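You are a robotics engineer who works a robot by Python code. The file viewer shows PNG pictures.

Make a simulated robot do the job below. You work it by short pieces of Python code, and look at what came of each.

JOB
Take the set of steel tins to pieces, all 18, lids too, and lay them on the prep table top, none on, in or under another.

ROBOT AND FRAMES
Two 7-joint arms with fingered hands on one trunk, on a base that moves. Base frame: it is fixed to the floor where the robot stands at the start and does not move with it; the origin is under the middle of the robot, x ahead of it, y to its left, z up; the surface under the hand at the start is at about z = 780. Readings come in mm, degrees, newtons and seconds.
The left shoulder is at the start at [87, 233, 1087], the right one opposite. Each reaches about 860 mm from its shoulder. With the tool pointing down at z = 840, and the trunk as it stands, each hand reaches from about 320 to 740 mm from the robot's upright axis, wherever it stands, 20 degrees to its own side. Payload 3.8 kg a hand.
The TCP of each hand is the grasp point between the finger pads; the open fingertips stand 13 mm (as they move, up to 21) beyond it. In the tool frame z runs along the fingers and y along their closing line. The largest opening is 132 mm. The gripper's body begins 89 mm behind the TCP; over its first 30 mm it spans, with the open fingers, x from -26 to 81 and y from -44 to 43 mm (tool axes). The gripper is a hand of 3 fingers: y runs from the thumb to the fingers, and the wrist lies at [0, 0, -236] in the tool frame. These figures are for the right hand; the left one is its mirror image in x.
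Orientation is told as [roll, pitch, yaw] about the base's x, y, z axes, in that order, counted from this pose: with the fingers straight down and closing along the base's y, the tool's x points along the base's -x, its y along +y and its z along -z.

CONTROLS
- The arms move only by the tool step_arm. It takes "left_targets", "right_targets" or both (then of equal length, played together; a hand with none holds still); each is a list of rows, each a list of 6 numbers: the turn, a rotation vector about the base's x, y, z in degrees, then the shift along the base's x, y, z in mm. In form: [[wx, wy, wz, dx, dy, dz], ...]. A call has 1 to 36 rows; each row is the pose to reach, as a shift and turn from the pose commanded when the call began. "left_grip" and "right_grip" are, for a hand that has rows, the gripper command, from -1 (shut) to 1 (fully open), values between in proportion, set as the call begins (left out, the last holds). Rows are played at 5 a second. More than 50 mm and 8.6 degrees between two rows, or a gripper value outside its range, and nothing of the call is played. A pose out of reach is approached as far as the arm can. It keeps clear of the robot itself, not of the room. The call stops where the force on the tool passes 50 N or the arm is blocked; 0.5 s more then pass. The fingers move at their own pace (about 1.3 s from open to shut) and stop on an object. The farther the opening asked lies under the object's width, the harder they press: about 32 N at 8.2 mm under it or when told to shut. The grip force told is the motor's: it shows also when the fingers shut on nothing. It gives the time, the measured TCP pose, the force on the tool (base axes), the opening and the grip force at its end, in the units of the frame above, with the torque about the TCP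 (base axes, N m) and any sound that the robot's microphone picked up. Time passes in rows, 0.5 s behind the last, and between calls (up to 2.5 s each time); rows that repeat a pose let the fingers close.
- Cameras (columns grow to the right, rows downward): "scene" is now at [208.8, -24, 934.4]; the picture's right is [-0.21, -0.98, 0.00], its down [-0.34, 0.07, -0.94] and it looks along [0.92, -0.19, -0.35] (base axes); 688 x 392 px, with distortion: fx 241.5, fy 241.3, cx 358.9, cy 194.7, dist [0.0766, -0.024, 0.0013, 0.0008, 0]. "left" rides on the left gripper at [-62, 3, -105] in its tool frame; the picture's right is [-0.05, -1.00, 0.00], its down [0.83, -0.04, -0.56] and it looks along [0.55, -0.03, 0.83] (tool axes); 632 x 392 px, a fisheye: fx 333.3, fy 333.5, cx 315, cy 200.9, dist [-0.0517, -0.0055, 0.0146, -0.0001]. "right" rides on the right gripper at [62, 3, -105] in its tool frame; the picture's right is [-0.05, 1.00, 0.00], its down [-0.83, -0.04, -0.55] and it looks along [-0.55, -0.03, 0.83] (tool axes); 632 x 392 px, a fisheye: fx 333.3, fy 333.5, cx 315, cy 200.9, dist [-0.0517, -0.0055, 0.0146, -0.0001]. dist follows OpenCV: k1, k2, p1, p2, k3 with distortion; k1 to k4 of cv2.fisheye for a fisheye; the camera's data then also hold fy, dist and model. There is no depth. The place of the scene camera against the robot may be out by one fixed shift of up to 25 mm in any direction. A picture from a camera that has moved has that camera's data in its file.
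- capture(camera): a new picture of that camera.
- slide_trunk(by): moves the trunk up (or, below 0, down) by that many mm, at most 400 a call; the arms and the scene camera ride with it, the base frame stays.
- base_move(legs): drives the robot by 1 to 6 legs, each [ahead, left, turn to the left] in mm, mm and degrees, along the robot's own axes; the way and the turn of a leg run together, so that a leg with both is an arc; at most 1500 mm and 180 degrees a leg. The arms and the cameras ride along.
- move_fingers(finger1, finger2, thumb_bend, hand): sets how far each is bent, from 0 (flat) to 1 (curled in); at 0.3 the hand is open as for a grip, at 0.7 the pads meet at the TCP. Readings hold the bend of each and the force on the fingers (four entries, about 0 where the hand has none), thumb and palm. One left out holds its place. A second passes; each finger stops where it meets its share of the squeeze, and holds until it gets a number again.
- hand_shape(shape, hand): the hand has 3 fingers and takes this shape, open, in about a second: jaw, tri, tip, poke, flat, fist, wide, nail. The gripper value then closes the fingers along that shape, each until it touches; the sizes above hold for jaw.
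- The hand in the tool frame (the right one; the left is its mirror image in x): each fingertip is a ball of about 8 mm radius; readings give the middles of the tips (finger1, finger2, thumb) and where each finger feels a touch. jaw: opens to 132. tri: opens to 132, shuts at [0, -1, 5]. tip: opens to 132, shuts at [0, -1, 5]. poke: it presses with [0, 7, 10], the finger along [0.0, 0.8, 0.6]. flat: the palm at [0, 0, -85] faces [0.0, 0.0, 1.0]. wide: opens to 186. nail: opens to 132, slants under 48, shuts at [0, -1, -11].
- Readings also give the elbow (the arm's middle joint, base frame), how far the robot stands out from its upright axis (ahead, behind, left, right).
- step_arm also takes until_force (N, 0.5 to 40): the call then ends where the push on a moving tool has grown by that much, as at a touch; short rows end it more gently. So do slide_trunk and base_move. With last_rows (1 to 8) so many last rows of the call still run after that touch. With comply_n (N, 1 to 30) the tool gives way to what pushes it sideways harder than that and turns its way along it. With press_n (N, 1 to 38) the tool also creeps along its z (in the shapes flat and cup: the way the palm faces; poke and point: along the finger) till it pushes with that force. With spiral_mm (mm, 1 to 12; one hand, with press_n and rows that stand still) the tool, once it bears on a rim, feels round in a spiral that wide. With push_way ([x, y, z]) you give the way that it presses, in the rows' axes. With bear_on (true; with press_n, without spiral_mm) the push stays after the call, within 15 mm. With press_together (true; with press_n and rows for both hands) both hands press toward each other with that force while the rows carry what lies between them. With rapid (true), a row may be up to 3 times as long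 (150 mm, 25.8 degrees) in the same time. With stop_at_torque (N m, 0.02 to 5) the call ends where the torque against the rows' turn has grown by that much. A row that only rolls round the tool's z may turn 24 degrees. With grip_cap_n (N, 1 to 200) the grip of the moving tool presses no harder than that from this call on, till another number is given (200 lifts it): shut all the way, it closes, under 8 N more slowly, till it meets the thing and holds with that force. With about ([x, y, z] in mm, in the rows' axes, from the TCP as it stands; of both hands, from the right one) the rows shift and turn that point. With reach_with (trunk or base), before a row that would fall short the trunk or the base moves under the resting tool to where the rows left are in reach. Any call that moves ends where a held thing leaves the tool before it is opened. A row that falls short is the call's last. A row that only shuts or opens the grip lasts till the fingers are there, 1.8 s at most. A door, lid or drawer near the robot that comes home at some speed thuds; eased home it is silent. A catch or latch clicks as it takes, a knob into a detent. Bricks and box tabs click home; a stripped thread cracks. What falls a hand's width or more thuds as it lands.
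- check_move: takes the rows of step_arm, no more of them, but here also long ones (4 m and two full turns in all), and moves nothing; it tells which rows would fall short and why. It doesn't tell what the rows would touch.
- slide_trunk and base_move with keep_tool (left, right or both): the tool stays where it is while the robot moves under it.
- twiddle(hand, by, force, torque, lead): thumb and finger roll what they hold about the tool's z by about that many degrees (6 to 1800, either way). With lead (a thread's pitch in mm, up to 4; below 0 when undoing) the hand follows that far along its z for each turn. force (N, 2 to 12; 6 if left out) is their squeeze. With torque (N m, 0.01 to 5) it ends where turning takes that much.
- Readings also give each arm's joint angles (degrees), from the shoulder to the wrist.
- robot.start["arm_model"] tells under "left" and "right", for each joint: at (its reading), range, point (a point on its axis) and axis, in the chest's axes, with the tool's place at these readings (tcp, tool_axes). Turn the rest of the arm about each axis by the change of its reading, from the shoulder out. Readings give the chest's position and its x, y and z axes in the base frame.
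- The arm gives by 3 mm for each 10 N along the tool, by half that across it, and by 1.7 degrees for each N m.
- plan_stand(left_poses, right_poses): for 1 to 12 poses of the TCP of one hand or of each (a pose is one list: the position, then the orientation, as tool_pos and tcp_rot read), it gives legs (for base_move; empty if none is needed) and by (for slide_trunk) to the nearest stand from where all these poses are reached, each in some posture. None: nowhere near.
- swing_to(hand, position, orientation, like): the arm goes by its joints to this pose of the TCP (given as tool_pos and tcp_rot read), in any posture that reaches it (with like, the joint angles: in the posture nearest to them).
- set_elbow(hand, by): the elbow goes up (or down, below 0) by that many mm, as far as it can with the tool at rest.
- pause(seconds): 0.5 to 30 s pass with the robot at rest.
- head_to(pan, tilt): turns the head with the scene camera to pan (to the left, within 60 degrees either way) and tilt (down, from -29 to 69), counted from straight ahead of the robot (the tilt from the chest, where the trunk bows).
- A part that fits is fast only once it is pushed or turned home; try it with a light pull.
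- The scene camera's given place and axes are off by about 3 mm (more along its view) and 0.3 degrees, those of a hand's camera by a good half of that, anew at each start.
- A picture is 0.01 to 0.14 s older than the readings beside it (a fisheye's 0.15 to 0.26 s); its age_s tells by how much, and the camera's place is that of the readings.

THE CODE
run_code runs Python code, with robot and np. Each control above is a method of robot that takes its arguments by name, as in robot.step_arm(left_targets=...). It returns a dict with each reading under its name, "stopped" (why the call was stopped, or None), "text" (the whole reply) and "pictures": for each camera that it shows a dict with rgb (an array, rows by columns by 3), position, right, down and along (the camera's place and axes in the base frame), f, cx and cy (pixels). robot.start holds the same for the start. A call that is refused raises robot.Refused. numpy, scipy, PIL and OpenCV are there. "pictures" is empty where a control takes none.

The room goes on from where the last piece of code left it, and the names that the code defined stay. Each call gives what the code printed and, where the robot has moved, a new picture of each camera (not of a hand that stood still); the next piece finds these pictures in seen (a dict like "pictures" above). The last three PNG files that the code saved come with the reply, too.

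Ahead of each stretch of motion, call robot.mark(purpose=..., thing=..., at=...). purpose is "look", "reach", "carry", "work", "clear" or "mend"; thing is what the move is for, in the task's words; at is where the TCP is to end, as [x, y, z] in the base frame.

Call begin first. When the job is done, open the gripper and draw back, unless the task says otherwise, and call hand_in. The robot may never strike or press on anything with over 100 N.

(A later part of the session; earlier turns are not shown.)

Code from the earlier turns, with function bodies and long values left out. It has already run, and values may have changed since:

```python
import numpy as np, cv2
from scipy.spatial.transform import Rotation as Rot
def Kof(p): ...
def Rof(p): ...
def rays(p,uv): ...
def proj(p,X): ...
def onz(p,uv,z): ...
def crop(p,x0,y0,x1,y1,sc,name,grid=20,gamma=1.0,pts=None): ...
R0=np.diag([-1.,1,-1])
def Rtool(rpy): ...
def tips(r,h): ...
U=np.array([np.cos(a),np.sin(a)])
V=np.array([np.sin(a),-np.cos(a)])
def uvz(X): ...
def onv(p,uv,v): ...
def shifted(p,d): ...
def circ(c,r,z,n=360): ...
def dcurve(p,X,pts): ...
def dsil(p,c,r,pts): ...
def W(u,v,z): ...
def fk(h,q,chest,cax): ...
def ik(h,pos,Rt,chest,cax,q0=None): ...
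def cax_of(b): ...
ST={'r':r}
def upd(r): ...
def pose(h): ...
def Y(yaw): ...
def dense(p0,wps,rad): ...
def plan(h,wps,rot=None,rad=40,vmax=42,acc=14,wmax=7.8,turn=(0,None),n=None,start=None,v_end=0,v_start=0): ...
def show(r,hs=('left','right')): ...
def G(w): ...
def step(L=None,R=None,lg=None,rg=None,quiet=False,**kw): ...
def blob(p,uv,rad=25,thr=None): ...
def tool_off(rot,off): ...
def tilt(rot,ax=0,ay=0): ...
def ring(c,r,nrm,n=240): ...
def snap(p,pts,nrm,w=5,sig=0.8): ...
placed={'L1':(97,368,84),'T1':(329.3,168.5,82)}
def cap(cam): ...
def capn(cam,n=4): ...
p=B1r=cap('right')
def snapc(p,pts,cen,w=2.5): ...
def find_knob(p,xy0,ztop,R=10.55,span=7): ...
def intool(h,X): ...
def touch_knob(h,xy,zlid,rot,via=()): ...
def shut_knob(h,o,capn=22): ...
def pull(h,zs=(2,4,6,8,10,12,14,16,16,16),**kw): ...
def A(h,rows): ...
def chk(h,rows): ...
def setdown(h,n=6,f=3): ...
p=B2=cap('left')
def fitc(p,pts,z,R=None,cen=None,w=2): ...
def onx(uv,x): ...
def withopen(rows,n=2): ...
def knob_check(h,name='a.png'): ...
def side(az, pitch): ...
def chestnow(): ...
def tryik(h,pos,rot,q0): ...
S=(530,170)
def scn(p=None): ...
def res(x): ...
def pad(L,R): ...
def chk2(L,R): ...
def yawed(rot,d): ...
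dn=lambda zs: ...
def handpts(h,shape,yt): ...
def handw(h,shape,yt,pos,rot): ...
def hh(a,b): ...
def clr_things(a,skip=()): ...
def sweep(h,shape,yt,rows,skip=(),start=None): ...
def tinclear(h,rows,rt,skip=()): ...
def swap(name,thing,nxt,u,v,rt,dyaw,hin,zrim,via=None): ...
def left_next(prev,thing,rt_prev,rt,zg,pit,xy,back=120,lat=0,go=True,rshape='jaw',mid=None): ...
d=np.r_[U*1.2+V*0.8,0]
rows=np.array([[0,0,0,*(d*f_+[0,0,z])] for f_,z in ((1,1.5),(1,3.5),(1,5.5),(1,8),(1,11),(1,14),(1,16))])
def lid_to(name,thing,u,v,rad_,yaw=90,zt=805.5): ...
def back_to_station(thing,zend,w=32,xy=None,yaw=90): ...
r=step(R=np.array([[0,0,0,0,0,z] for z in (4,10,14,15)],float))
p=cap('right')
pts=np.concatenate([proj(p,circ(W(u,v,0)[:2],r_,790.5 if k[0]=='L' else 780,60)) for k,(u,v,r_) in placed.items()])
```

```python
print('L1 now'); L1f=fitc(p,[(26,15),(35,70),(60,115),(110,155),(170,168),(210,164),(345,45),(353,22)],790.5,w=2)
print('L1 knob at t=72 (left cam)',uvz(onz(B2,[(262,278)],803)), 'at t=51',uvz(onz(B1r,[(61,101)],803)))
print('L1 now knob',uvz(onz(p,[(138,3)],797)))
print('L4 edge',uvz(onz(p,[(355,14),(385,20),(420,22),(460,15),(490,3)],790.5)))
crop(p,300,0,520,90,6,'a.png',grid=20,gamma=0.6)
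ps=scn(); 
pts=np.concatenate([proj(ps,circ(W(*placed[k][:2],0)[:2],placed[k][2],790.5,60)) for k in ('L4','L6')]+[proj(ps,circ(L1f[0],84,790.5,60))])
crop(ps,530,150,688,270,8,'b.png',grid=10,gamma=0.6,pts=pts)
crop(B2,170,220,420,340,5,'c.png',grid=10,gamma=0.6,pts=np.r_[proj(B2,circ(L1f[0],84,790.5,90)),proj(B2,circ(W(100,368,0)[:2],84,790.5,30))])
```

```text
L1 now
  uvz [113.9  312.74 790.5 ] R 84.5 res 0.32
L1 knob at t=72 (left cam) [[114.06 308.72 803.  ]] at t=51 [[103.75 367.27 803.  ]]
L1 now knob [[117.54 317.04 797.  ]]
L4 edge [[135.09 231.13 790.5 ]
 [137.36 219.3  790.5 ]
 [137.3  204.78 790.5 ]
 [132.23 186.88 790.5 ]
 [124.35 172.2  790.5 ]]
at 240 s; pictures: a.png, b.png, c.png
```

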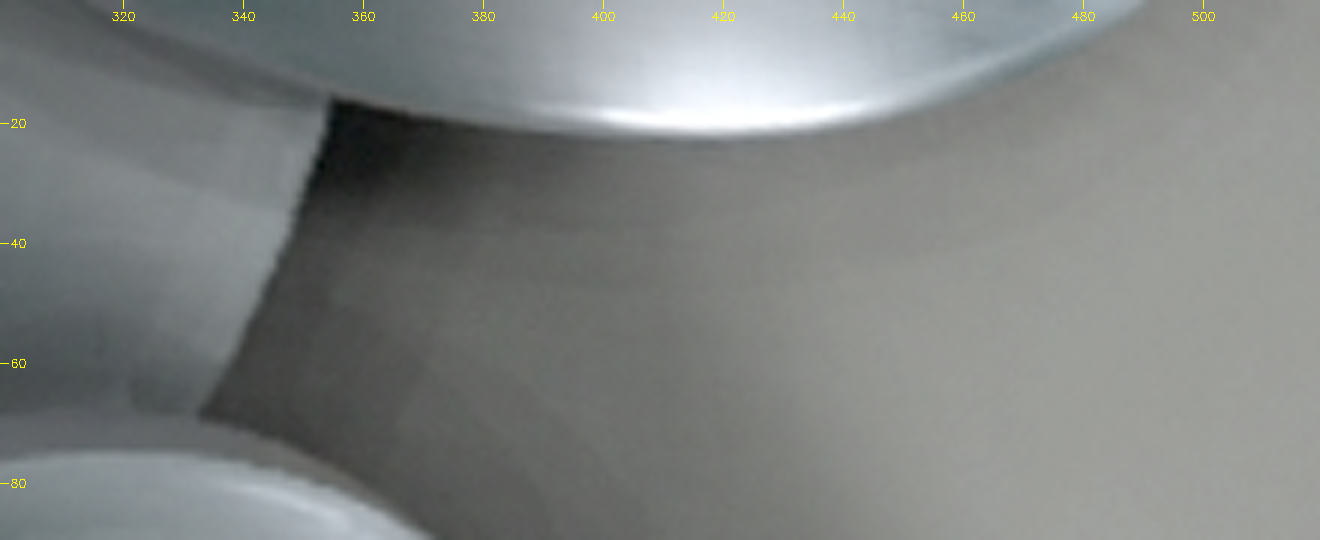

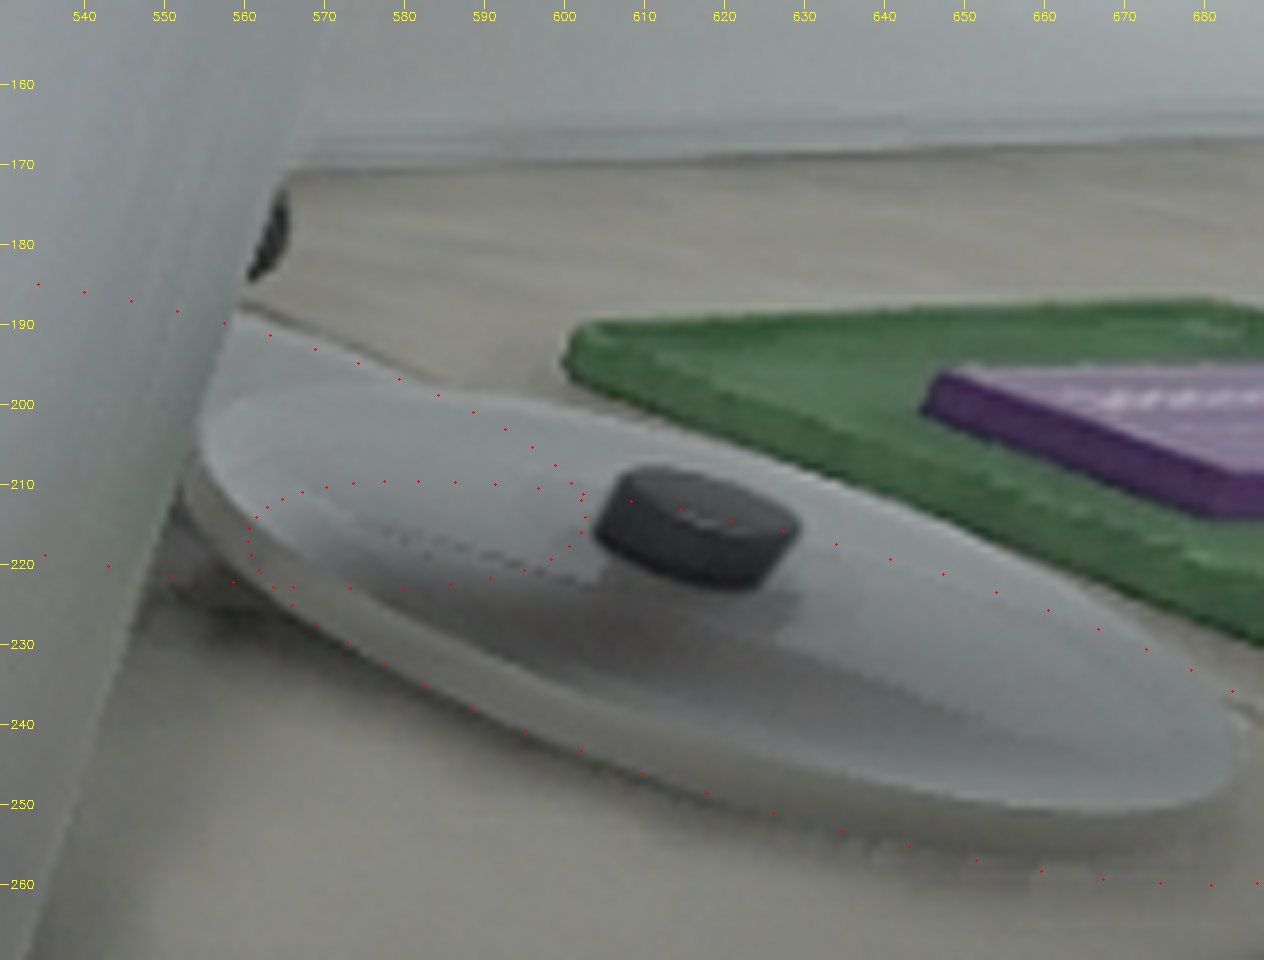

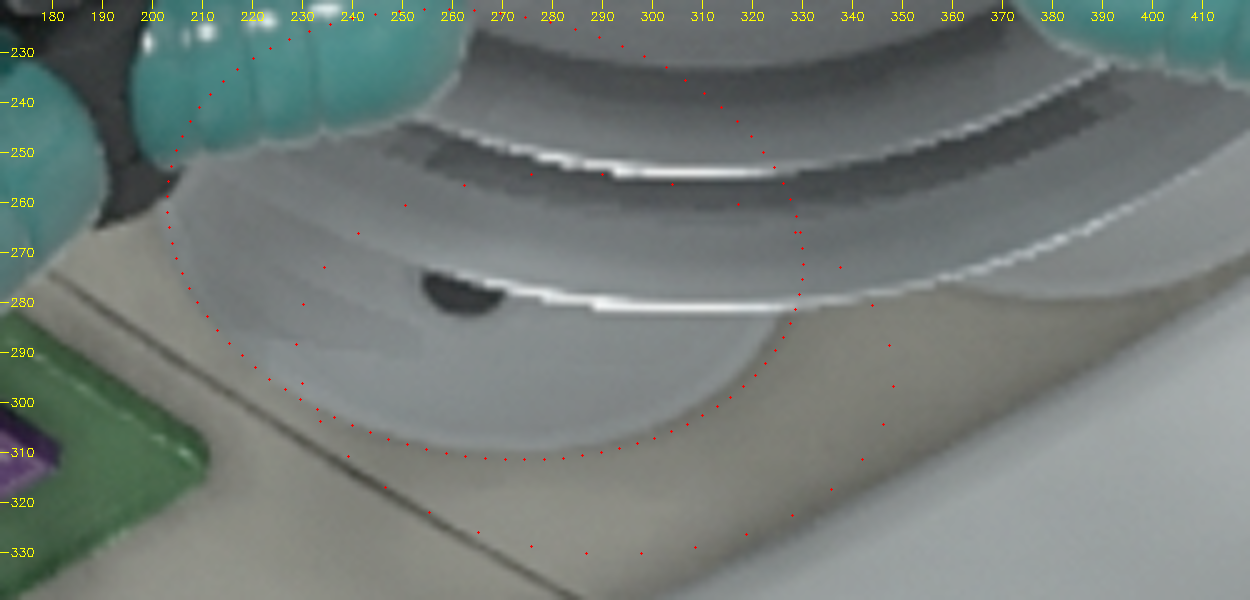

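```python
placed['L1']=(114,313,84.5)
tp,tr=pose('right'); g=W(187,178,805.5)
rows=plan('right',[W(193,235,828),W(187,178,828),g+[0,0,6]],rot=Y(90),rad=[10,15],acc=9,vmax=30)
print(sweep('right','jaw',13,rows))
robot.mark(purpose="carry",thing="lid of the seventh tin",at=list(g))
r=step(R=rows); 
if r['stopped'] is None: r=setdown('right',n=5,f=2.5)
print(r['right_fingertips'])
```

```text
[(16.6, 'T1', 6), (16.7, 'T1', 7), (16.7, 'T1', 8)]
t 242.4 stopped None chest [350.9, 208.5, 1095.1] rob [318.8, 223.9, -25.1]
  right uvz [186.73 177.07 813.7 ] rot [0.3, -0.4, 65.2] F [-1.5, -0.7, 3.4] M [-0.05, 0.06, -0.02] w 7.9 gf 5.4 ff [3.4, 0.1, 0.0, 0.0, 0.7, 0.1] 
    q [88.9, 77.7, -68.7, 117.6, -92.9, 81.0, 60.9] elb [ -58.16    9.69 1099.9 ]
  extra: ["right joints allow a turn about the tool's z of: [110.0, -230.0]"]
t 243.2 stopped stopped in row 2 (right hand): the force on the tool changed by as much as was asked; the commanded pose now lies on the row's line, as far along as the tool got chest [351.0, 208.4, 1095.0] rob [318.8, 223.9, -25.1]
  right uvz [185.96 177.32 815.1 ] rot [0.4, -0.4, 65.2] F [-1.1, 0.0, 1.3] M [0.0, -0.01, -0.02] w 4.8 gf 5.5 ff [1.3, 0.0, 0.0, 0.1, 0.4, 0.0] 
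    q [88.9, 77.7, -68.6, 117.7, -92.7, 81.2, 60.8] elb [ -58.16    9.69 1099.9 ]
  extra: ["right joints allow a turn about the tool's z of: [110.0, -230.0]", "stopped in row 2 (right hand): the force on the tool changed by as much as was asked; the commanded pose now lies on the row's line, as far along as the tool got"]
[[12.0, 5.2, 3.9], [-11.8, 6.0, 3.7], [-0.6, -8.7, 1.7]]
at 243 s; pictures: scene, right
```

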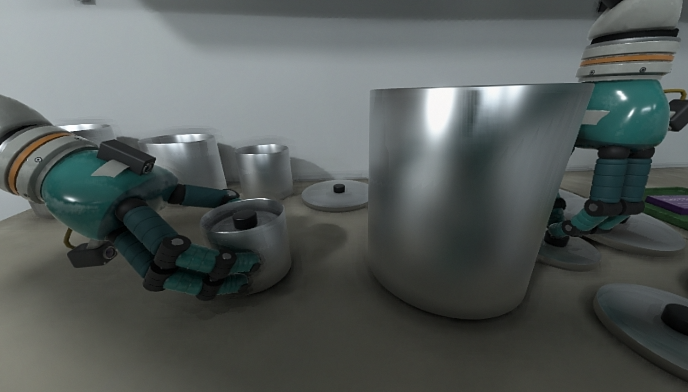

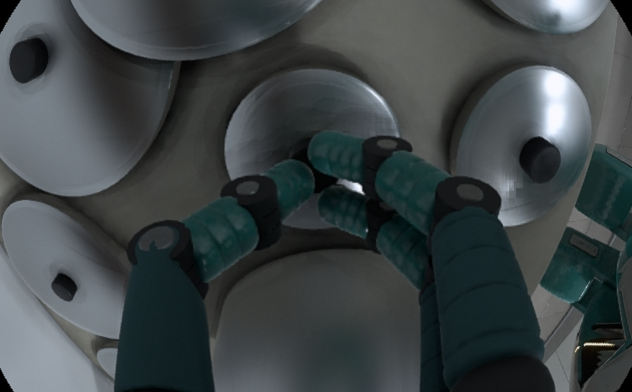

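```python
p=cap('right')
f7=fitc(p,[(225,150),(240,100),(270,78),(315,68),(360,78),(390,108),(315,229)],790.5,w=2)
placed['L7']=(*uvz(np.r_[f7[0],0])[0,:2],38)
tp,tr=pose('right'); u0,v0,z0=uvz(tp)[0]
rows=plan('right',[W(u0-3,v0,z0+45),W(190,170,1015),W(507,170.5,1010),W(532,170.5,884)],rot=Y(90),rad=[25,60,60],acc=15,vmax=46)
sw=sweep('right','jaw',20,rows[1:]); print(len(rows),sw); assert sw[0][0]>8 and chk('right',rows)
robot.mark(purpose="reach",thing="eighth tin",at=list(W(532,170.5,884)))
r=step(R=rows,rg=G(23))
p=B8=cap('right'); crop(p,200,40,440,250,5,'a.png',grid=20,gamma=0.6); print(r['right_fingertips'])
ps=scn(); crop(ps,170,160,320,310,6,'b.png',grid=10,gamma=0.7)
```

```text
uvz [187.31 176.68 790.5 ] R -38.9 res 0.50
19 [(20.3, 'T1', 0), (31.5, 'T1', 1), (34.4, 'shelf', 3)]
t 247.4 stopped None chest [353.4, 207.6, 1088.6] rob [318.8, 223.9, -25.1]
  right uvz [533.86 170.23 883.4 ] rot [0.0, -0.1, 64.9] F [-0.3, 0.2, -1.0] M [0.0, 0.02, -0.01] w 21.7 gf 0.1 ff [0.1, 0.0, 0.0, 0.1, 0.0, 0.0] 
    q [117.9, 23.8, -75.0, 87.3, -86.7, 89.7, 88.9] elb [ 235.68  132.73 1117.4 ]
  extra: ["right joints allow a turn about the tool's z of: [80.0, -260.0]"]
[[12.2, 18.3, 4.0], [-11.7, 19.8, 5.4], [0.2, -20.3, 3.8]]
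at 247 s; pictures: scene, right, a.png, b.png
```

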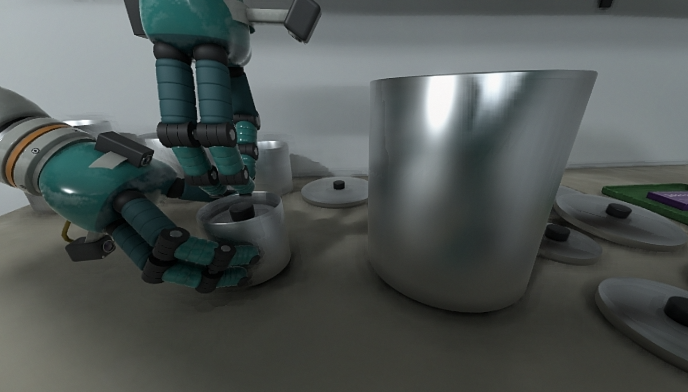

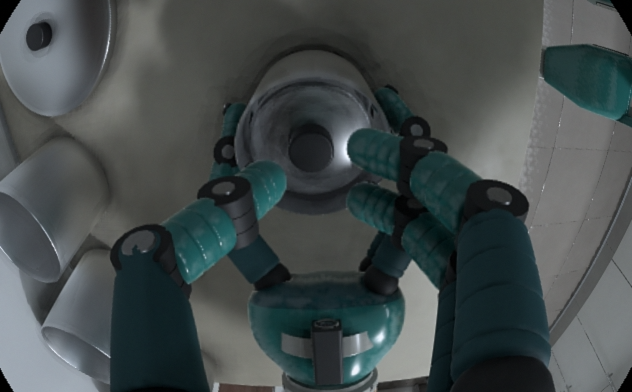

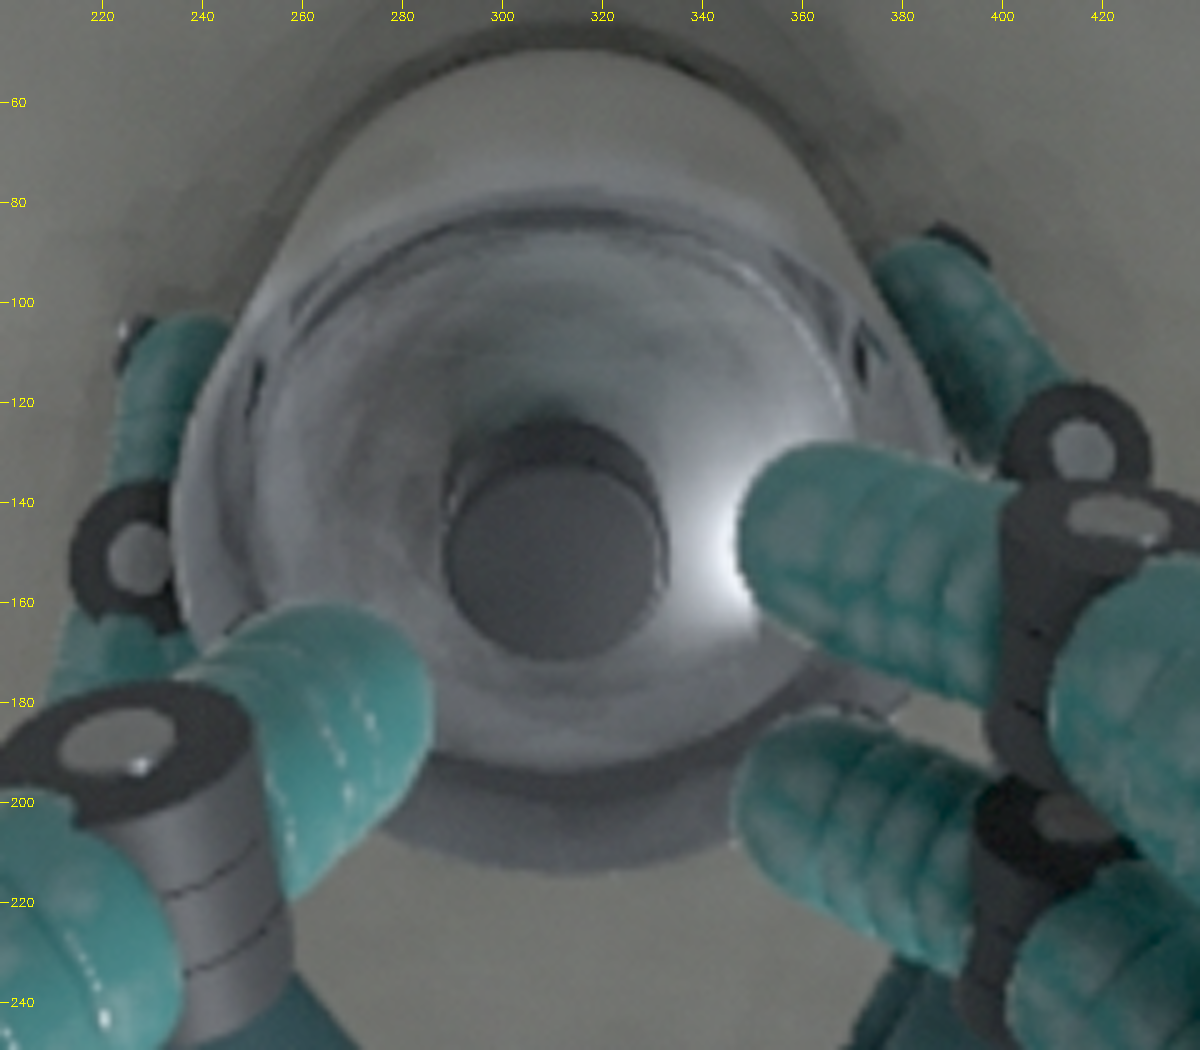

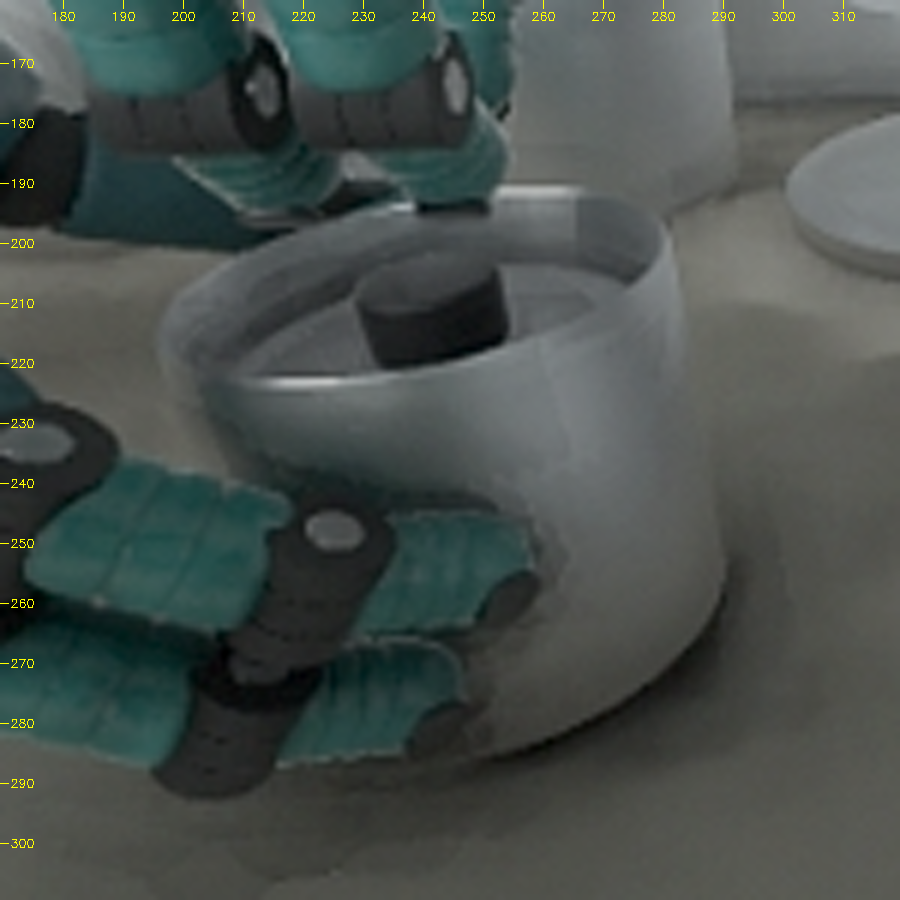

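```python
show(ST['r'],['left'])
print('knob'); kk=fitc(p,[(287.7,151),(333.5,151),(310.7,172),(310.7,130)],850,R=10.55,w=0); zt=kk[2]
print('rim7'); rim7=fitc(p,[(233.5,145),(241,113),(270,84),(312,73.5),(355,84),(384,115),(312,214.7),(280,207.5),(342,209),(237,163)],zt+.5,w=1.2)
print('bottom'); fitc(p,[(313,49.5),(285,56),(345,58),(265,75),(362,77)],781,w=1.2)
print('lid8'); l8=fitc(p,[(250,137),(256,112),(280,91),(311,84.5),(345,93),(367,118),(312,194),(290,190.5),(340,187.5)],zt-12,w=1.2)
pl=cap('left'); crop(pl,150,30,490,392,3,'a.png',grid=20,gamma=0.6)
```

```text
t 247.4 stopped None chest [353.4, 207.6, 1088.6] rob [318.8, 223.9, -25.1]
  left uvz [531.89 170.49 813.  ] rot [-0.5, 57.8, 64.8] F [0.2, 0.8, -1.6] M [0.01, 0.0, 0.01] w 64.8 gf 21.5 ff [10.7, 11.6, 0.0, 0.0, 22.7, 0.0] 
    q [77.4, 79.6, -74.4, 113.0, -38.3, 31.9, 8.6] elb [ 941.5   -11.14 1059.6 ]
  extra: ["right joints allow a turn about the tool's z of: [80.0, -260.0]"]
knob
  uvz [535.59 170.92 849.04] R 10.6 res 0.22
rim7
  uvz [534.55 170.05 849.54] R 36.1 res 0.27
bottom
  uvz [534.31 170.17 781.  ] R 36.4 res 0.10
lid8
  uvz [536.29 170.79 837.04] R 29.9 res 0.77
at 247 s; pictures: a.png
```

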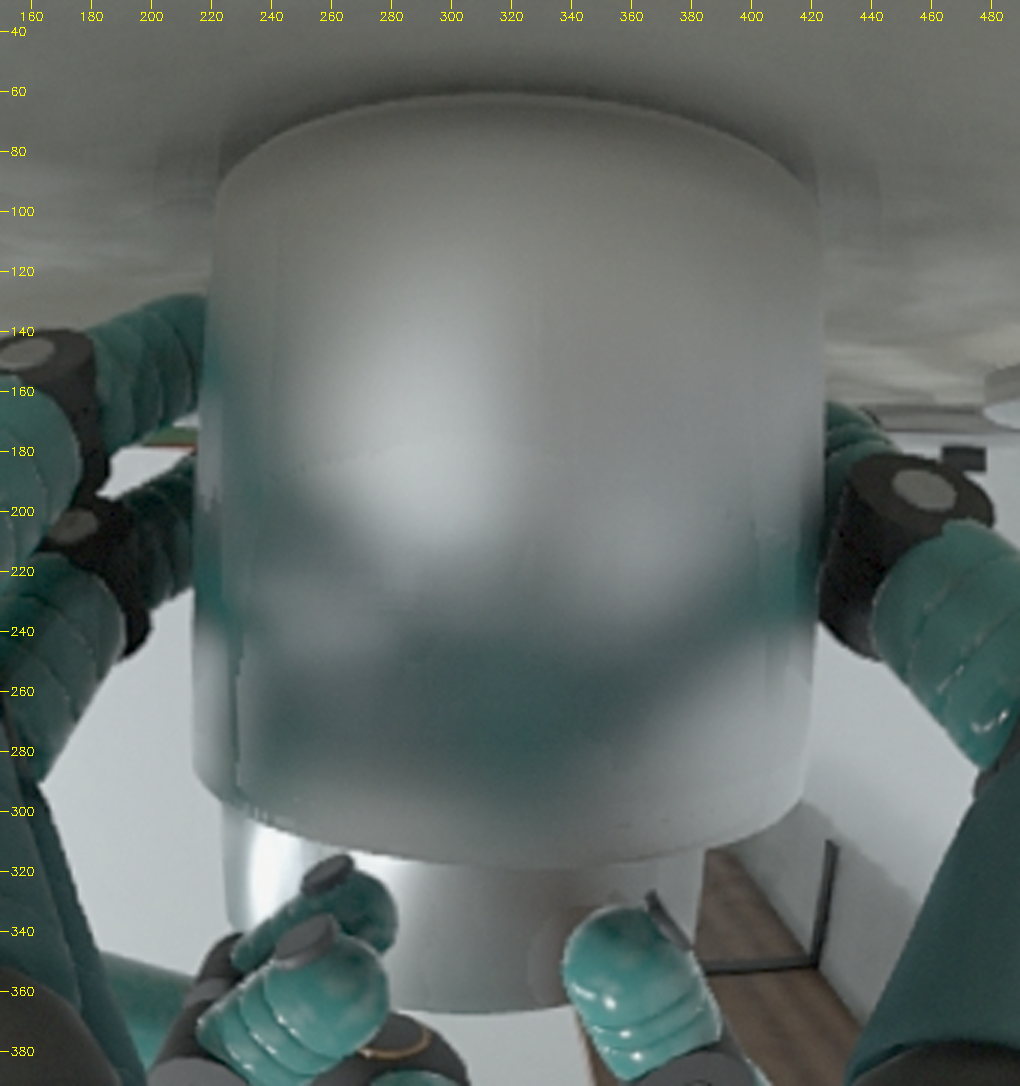

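```python
gR=W(537.5,171.6,858)
robot.mark(purpose="reach",thing="eighth tin",at=list(gR-[0,0,7]))
r=step(R=plan('right',[gR+[0,0,12],gR],rot=Y(90),acc=6,rad=8),quiet=True)
r=step(R=dn((2.5,5,7.5,10,12)),until_force=2.5); print(r['right_fingertips']); show(r,['left'])
p=cap('right'); crop(p,220,100,420,260,5,'a.png',grid=10,gamma=0.6)
ps=scn(); crop(ps,170,150,320,300,6,'b.png',grid=10,gamma=0.7)
```

```text
t 250.1 stopped stopped in row 5 (right hand): the force on the tool changed by as much as was asked; the commanded pose now lies on the row's line, as far along as the tool got chest [353.3, 207.6, 1088.6] rob [318.8, 224.0, -25.1]
  right uvz [535.66 173.14 851.7 ] rot [0.0, 0.3, 64.8] F [0.5, -0.2, 1.0] M [0.02, 0.01, -0.02] w 22.5 gf 0.0 ff [0.3, 0.5, 0.1, 0.0, 0.1, 0.0] 
    q [115.6, 22.1, -77.1, 85.7, -89.0, 87.8, 88.3] elb [ 242.06  134.83 1102.1 ]
  extra: ["right joints allow a turn about the tool's z of: [80.0, -260.0]", "stopped in row 5 (right hand): the force on the tool changed by as much as was asked; the commanded pose now lies on the row's line, as far along as the tool got"]
[[12.2, 18.3, 4.0], [-11.5, 19.3, 4.8], [0.2, -20.3, 3.8]]
t 250.1 stopped stopped in row 5 (right hand): the force on the tool changed by as much as was asked; the commanded pose now lies on the row's line, as far along as the tool got chest [353.3, 207.6, 1088.6] rob [318.8, 224.0, -25.1]
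  left uvz [532.02 170.31 813.  ] rot [-0.6, 57.8, 64.8] F [-0.8, 0.0, -1.7] M [0.07, -0.06, -0.01] w 65.1 gf 22.0 ff [10.6, 12.2, 0.0, 0.0, 22.0, 0.1] 
    q [77.4, 79.5, -74.5, 113.1, -38.4, 31.8, 8.6] elb [ 941.5   -11.14 1059.6 ]
  extra: ["right joints allow a turn about the tool's z of: [80.0, -260.0]", "stopped in row 5 (right hand): the force on the tool changed by as much as was asked; the commanded pose now lies on the row's line, as far along as the tool got"]
at 250 s; pictures: scene, right, a.png, b.png
```

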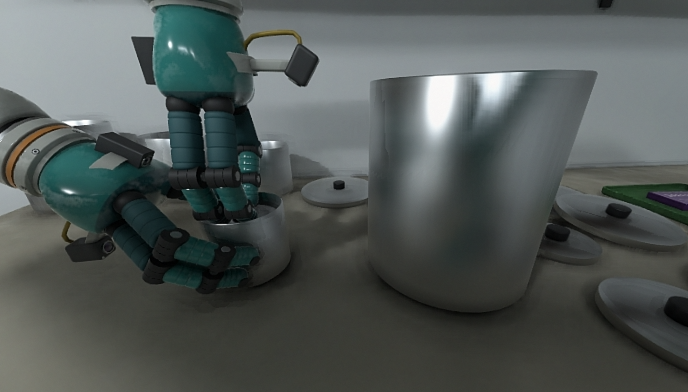

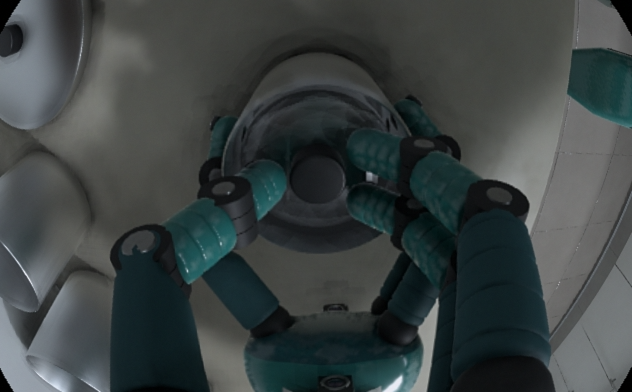

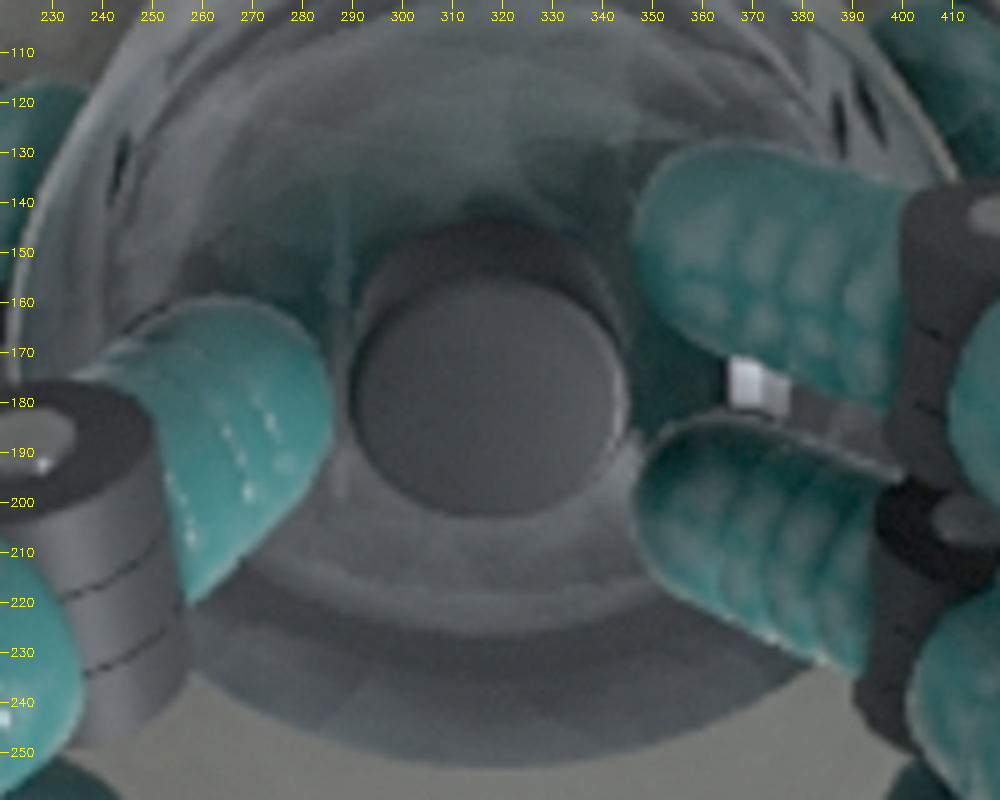

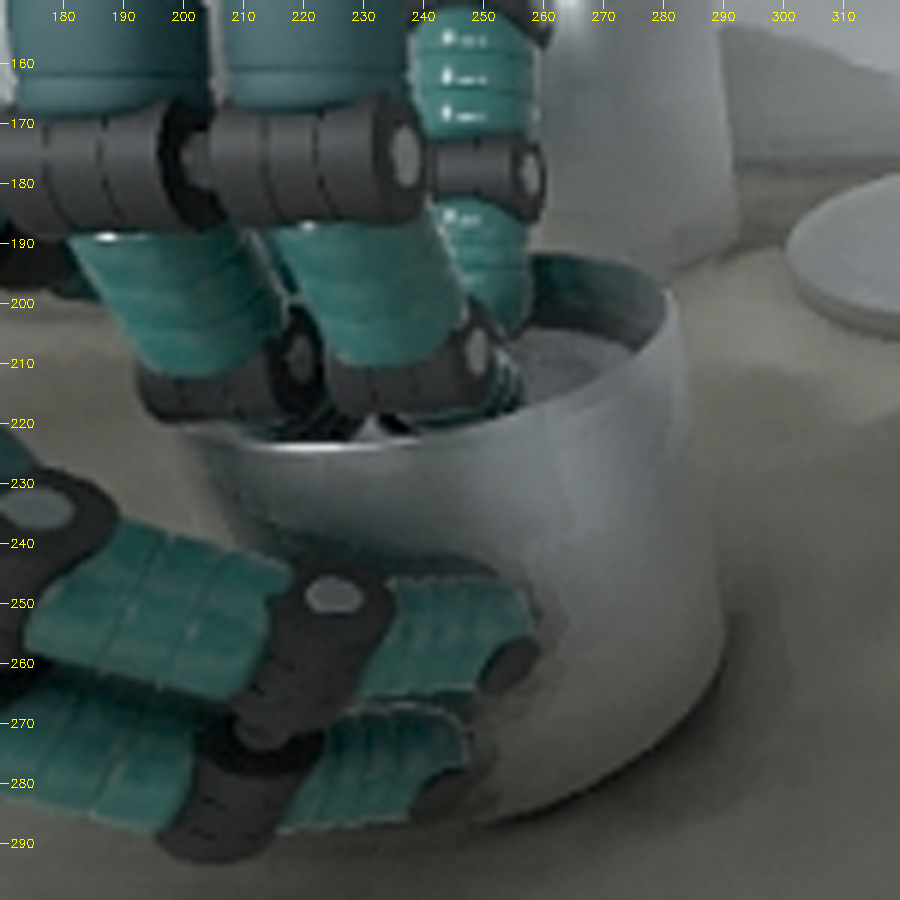

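```python
r=shut_knob('right',np.array([0,0.3]),8)
robot.mark(purpose="carry",thing="eighth tin",at=list(pose('right')[0]+[0,0,15]))
if r['right_grasp_force']>5:
    r=pull('right',zs=(1.5,3.5,6,9,12,14,15))
p=cap('right'); crop(p,220,100,420,260,5,'a.png',grid=10,gamma=0.6)
```

```text
t 252.7 stopped None chest [353.2, 207.6, 1088.6] rob [318.8, 223.9, -25.1]
  right uvz [535.25 171.79 850.  ] rot [-0.1, 0.5, 64.8] F [-0.1, -0.7, 2.1] M [-0.01, -0.04, -0.01] w 14.5 gf 8.8 ff [3.7, 3.7, 0.1, 0.1, 9.6, 0.0] 
    q [115.5, 22.1, -77.2, 85.9, -89.2, 87.7, 88.6] elb [ 241.31  132.75 1102.1 ]
  extra: ["right joints allow a turn about the tool's z of: [80.0, -260.0]"]
[[11.4, 13.9, 4.8], [-11.5, 14.2, 4.3], [-0.3, -16.2, 3.9]] [845.28 845.58 846.13]
t 254.4 stopped None chest [353.3, 207.6, 1088.6] rob [318.8, 223.9, -25.1]
  right uvz [536.63 172.14 864.9 ] rot [0.0, 0.3, 64.7] F [0.4, 0.1, -1.7] M [-0.01, 0.02, 0.02] w 13.9 gf 7.9 ff [3.3, 3.8, 0.1, 0.0, 6.6, 0.0] 
    q [116.7, 22.6, -76.2, 86.2, -88.0, 88.8, 88.6] elb [ 240.2   136.03 1109.6 ]
  extra: ["right joints allow a turn about the tool's z of: [80.0, -260.0]"]
[[11.4, 13.9, 4.8], [-11.8, 16.0, 4.8], [-0.3, -16.2, 3.9]]
at 254 s; pictures: scene, right, a.png
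```

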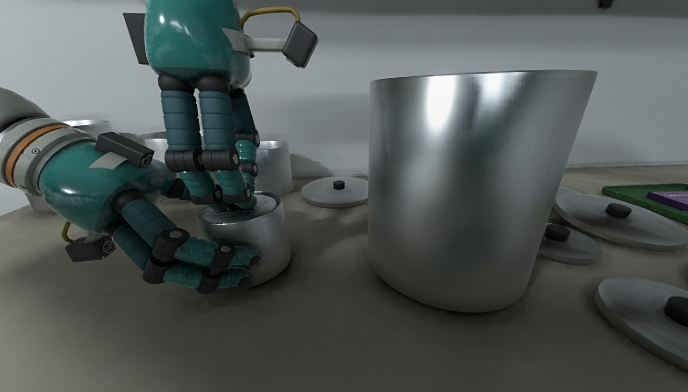

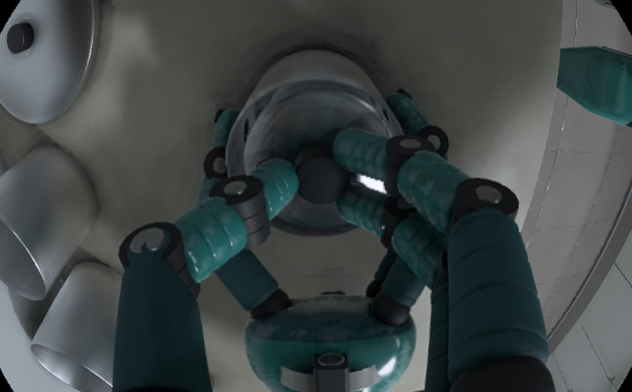

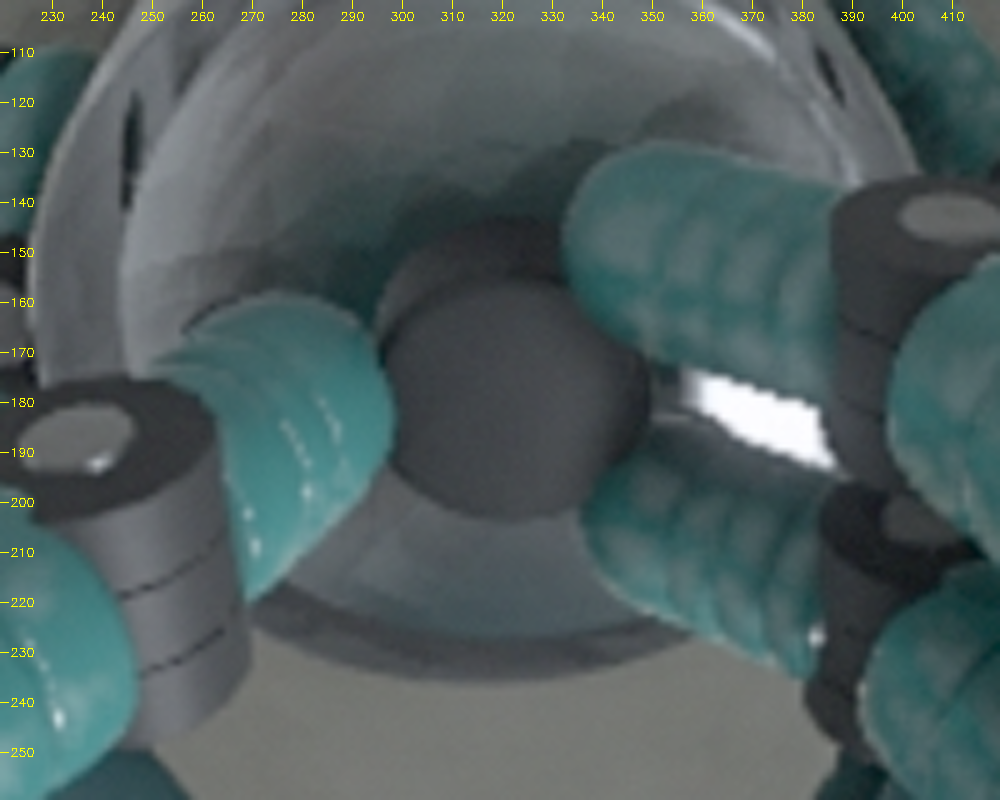

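```python
q=ST['r']['left_joint angles']
q=tryik('left',W(860,268,813),side(-40,32),q)
for pit,z,u in ((0,960,680),(-45,975,600),(-45,1036,532),(-20,1020,600),(10,950,650),(45,812,665),(75,818,660),(100,825,655),(100,880,700)):
    q=tryik('left',W(u,170,z),side(-90,pit),q); print('    pitch',pit,clr_things(handw('left','jaw',36,W(u,170,z),side(-90,pit))))
q=tryik('left',W(760,268,812),side(-90,135),q); print(clr_things(handw('left','jaw',44,W(760,268,812),side(-90,135))))
q=tryik('left',W(640,170,812),side(-90,45),q)
q=tryik('left',W(540,170,1000),side(-90,-30),q)
q=tryik('left',W(665,285,805),side(-90,90),q)
q=ST['r']['right_joint angles']
q=tryik('right',W(532,170,1085),Y(90),q)
q=tryik('right',W(490,265,805),Y(90),q)
def rside(pit): return Y(90)*Rot.from_euler('y',-(90-pit),degrees=True)
print((rside(30).as_matrix()@R0)[:,2]@np.r_[U,0])
q=tryik('right',W(505,170,1020),rside(30),q); print(clr_things(handw('right','jaw',20,W(505,170,1020),rside(30))))
```

```text
left [860. 268. 813.] err 0.0 q [ 54. 103. -67.  95.  17.  28. -26.] elb [ 984. -118. 1126.] wr [989. 114. 938.]
left [680. 170. 960.] err 0.0 q [ 60.  95. -61.  97.  12.  73. -30.] elb [ 978.  -88. 1099.] wr [916. 170. 960.]
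    pitch 0 (np.float64(97.5), 'table')
left [600. 170. 975.] err 0.0 q [ 51.  65. -54.  94.  30.  82. -46.] elb [925. -46. 941.] wr [767. 170. 808.]
    pitch -45 (np.float64(-21.8772003600252), 'table')
left [ 532.  170. 1036.] err 0.0 q [ 56.  63. -53. 106.  34.  66. -50.] elb [913. -24. 946.] wr [699. 170. 869.]
    pitch -45 (np.float64(39.1227996399748), 'table')
left [ 600.  170. 1020.] err 0.0 q [ 59.  86. -55. 107.  26.  66. -37.] elb [ 968.  -64. 1054.] wr [822. 170. 939.]
    pitch -20 (np.float64(109.28324617514215), 'table')
left [650. 170. 950.] err 0.0 q [ 64.  97. -59. 104.   3.  62. -22.] elb [ 977.  -87. 1111.] wr [883. 170. 991.]
    pitch 10 (np.float64(105.92827505583841), 'table')
left [665. 170. 812.] err 0.0 q [ 74.  93. -70. 109. -42.  47.   7.] elb [ 969.  -64. 1106.] wr [832. 170. 979.]
    pitch 45 (np.float64(11.679184719828754), 'table')
left [660. 170. 818.] err 0.0 q [ 91.  86. -73. 120. -82.  64.  53.] elb [ 944.  -17. 1116.] wr [ 721.  170. 1046.]
    pitch 75 (np.float64(21.76454232732442), 'table')
left [655. 170. 825.] err 0.0 q [103.  71. -80. 120. -94.  88.  73.] elb [ 884.   55. 1116.] wr [ 614.  170. 1058.]
    pitch 100 (np.float64(29.692183102935815), 'table')
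left [700. 170. 880.] err 0.0 q [106.  81. -77. 121. -87.  92.  65.] elb [ 914.   18. 1147.] wr [ 659.  170. 1113.]
    pitch 100 (np.float64(74.1579521765806), 'shelf')
left [760. 268. 812.] err 0.0 q [ 107.   56.  -96.   92. -110.  106.   61.] elb [ 813.  104. 1098.] wr [593. 268. 979.]
(np.float64(11.679184719828754), 'table')
left [640. 170. 812.] err 0.0 q [ 73.  91. -68. 111. -46.  45.  13.] elb [ 966.  -55. 1095.] wr [807. 170. 979.]
left [ 540.  170. 1000.] err 0.0 q [ 42.  58. -29. 105.   4.  57. -24.] elb [917. -74. 905.] wr [745. 170. 882.]
left [665. 285. 805.] err 0.0 q [ 89.  63. -61.  92. -97.  89.  48.] elb [ 868.   66. 1050.] wr [ 665.  285. 1041.]
right [ 532.  170. 1085.] err 0.0 q [136.  25. -64.  73. -73. 107.  83.] elb [ 256.  107. 1225.] wr [ 532.  170. 1321.]
right [490. 265. 805.] err 0.0 q [111.  24. -79.  71. -91.  84.  70.] elb [ 222.  135. 1074.] wr [ 490.  265. 1041.]
0.8660254037844386
right [ 505.  170. 1020.] err 0.0 q [ 89.  53. -43. 117. -80.  52.  76.] elb [  34.   86. 1032.] wr [ 300.  170. 1138.]
(np.float64(37.87822173508937), 'T1')
at 254 s; pictures: none, as the robot has not moved
```

```python
tpR,trR=pose('right'); tpL,trL=pose('left')
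Rup=plan('right',[np.r_[tpR[:2],930],W(532,170,1078)],acc=7,vmax=30,v_start=5,rad=20)
gL=W(862,266,tpL[2]+5)
Lr=plan('left',[tpL+[0,0,13]+np.r_[U*8,0],W(720,190,tpL[2]+20),gL+[0,0,15],gL],rot=yawed(trL,45),rad=[10,100,12],turn=(1,3),acc=12,vmax=40)
nw=int(np.argmax(tpR[2]+Rup[:,5]-68>850+30)); print(nw,len(Rup),len(Lr))
Lr=np.r_[np.zeros((nw,6)),Lr]
sw=sweep('left','jaw',44,Lr); print(sw,tinclear('left',Lr,36))
assert sw[0][0]>6 and chk2(Lr,Rup)
robot.mark(purpose="carry",thing="seventh tin",at=list(gL))
r=step(L=Lr,R=Rup); print(r['right_fingertips'])
if r['stopped'] is None:
    dl=r['left_tool_pos'][2]-tpL[2]+1.5
    r=step(L=dn(np.array([.35,.7,.92,1])*dl)); placed['T7']=(*uvz(r['left_tool_pos'])[0,:2],36.2)
```

```text
4 11 14
[(12.0, 'table', 0), (12.0, 'table', 1), (12.0, 'table', 2)] 27.0
t 258.3 stopped None chest [352.8, 206.9, 1089.5] rob [318.8, 223.9, -25.1]
  left uvz [861.73 265.93 818.1 ] rot [-0.6, 57.4, 109.6] F [0.4, 0.0, -0.1] M [0.0, -0.01, -0.05] w 65.1 gf 22.1 ff [10.2, 12.0, 0.1, 0.0, 22.3, 0.1] 
    q [48.1, 101.1, -58.9, 90.2, 6.9, 34.4, -19.6] elb [ 987.63 -120.92 1115.2 ]
  right uvz [ 531.15  169.4  1077.4 ] rot [-0.1, 0.3, 64.7] F [0.8, -0.7, -1.0] M [0.0, 0.01, 0.02] w 13.9 gf 7.8 ff [3.1, 3.7, 0.0, 0.1, 6.6, 0.1] 
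    q [139.0, 26.4, -71.2, 74.2, -67.8, 101.9, 82.0] elb [ 252.19   99.99 1241.8 ]
  extra: ["left joints allow a turn about the tool's z of: [200.0, -200.0]", "right joints allow a turn about the tool's z of: [110.0, -250.0]"]
[[11.4, 13.9, 4.8], [-11.8, 14.3, 5.3], [-0.3, -16.2, 3.9]]
t 259.2 stopped None chest [352.6, 206.8, 1089.5] rob [318.8, 223.9, -25.1]
  left uvz [862.08 266.21 812.9 ] rot [-0.6, 57.4, 109.6] F [0.1, -0.6, 1.5] M [0.06, 0.02, 0.0] w 65.1 gf 22.1 ff [10.3, 12.8, 0.0, 0.0, 22.5, 0.0] 
    q [47.8, 100.4, -58.9, 89.8, 6.8, 34.3, -20.1] elb [ 985.93 -117.48 1115.  ]
  extra: ["left joints allow a turn about the tool's z of: [200.0, -200.0]"]
at 259 s; pictures: scene, right, left
```

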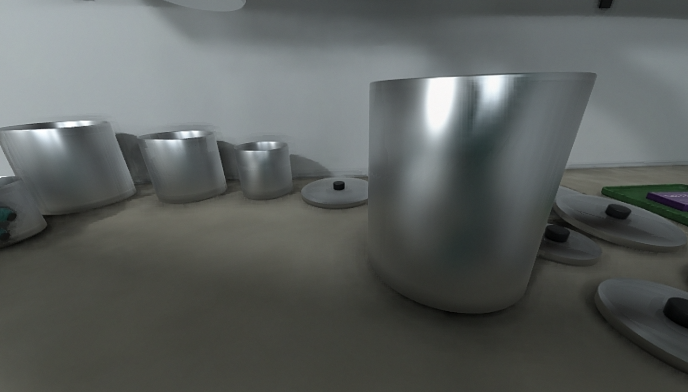

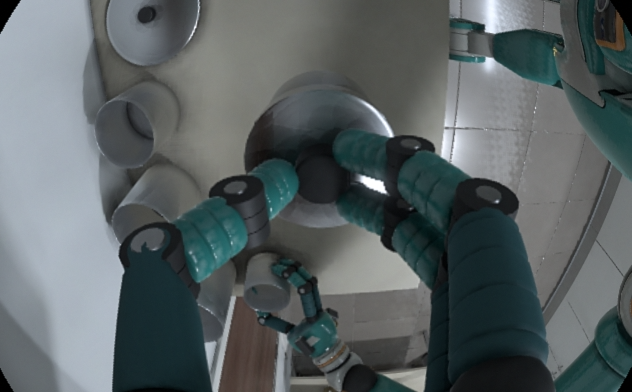

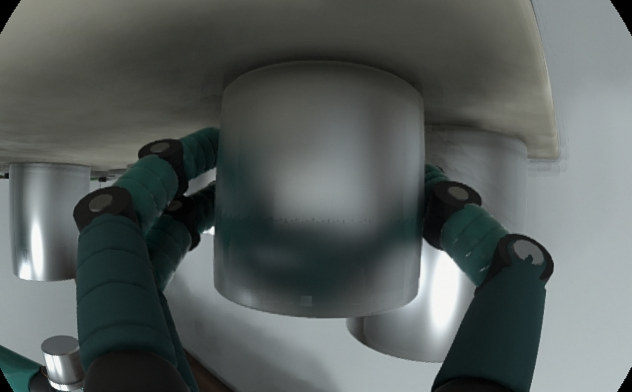

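```python
tpL,trL=pose('left'); zl=(trL.as_matrix()@R0)[:,2]
r8=side(-90,-40); gpre=W(615,169.5,1028)
Lr=plan('left',[tpL-zl*70+[0,0,15],W(800,185,985),gpre],rot=r8,rad=[30,90],turn=(1,None),acc=13,vmax=42)
sw=sweep('left','jaw',50,Lr[2:]); print(len(Lr),sw)
q=ST['r']['left_joint angles']
for row in Lr[::4]: q=tryik('left',tpL+row[3:],Rot.from_rotvec(np.radians(row[:3]))*trL,q)
assert sw[0][0]>3 and chk('left',Lr)
robot.mark(purpose="clear",thing="seventh tin",at=list(tpL))
r=step(L=np.zeros((1,6)),lg=G(86),quiet=True)
robot.mark(purpose="reach",thing="eighth tin",at=list(W(531,169.5,1028)))
r=step(L=Lr,lg=G(86))
pl=cap('left'); crop(pl,180,100,460,340,4,'a.png',grid=20,gamma=0.7)
```

```text
17 [(13.3, 'T7', 0), (23.7, 'T7', 1), (29.0, 'T7', 2)]
left [865.16 263.1  816.81] err 0.0 q [ 47. 101. -59.  90.   7.  35. -20.] elb [ 985. -120. 1119.] wr [1005.  121.  944.]
left [887.64 218.44 883.62] err 0.0 q [ 46. 114. -64.  93.  21.  48. -29.] elb [ 977. -148. 1180.] wr [1042.   79.  996.]
left [806.03 191.22 965.81] err 0.0 q [ 47. 111. -64.  97.  34.  70. -36.] elb [ 979. -143. 1169.] wr [1017.   85.  979.]
left [ 694.71  176.18 1009.47] err 0.0 q [ 51.  95. -59. 103.  38.  77. -42.] elb [ 982. -102. 1091.] wr [907. 129. 917.]
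left [ 615.   169.5 1028. ] err 0.0 q [ 57.  77. -58. 102.  36.  79. -46.] elb [ 952.  -49. 1009.] wr [796. 169. 876.]
t 264.4 stopped None chest [352.7, 206.9, 1089.9] rob [318.8, 223.9, -25.1]
  left uvz [ 613.9   168.44 1026.9 ] rot [179.9, 49.5, -115.3] F [0.6, -0.1, -0.2] M [-0.04, 0.01, 0.01] w 84.9 gf 0.1 ff [0.1, 0.1, 0.0, 0.0, 0.0, 0.0] 
    q [57.3, 76.8, -59.4, 101.9, 36.7, 79.4, -46.6] elb [ 952.57  -46.09 1008.7 ]
  extra: ["left joints allow a turn about the tool's z of: [220.0, -230.0]"]
at 264 s; pictures: scene, left, a.png
```

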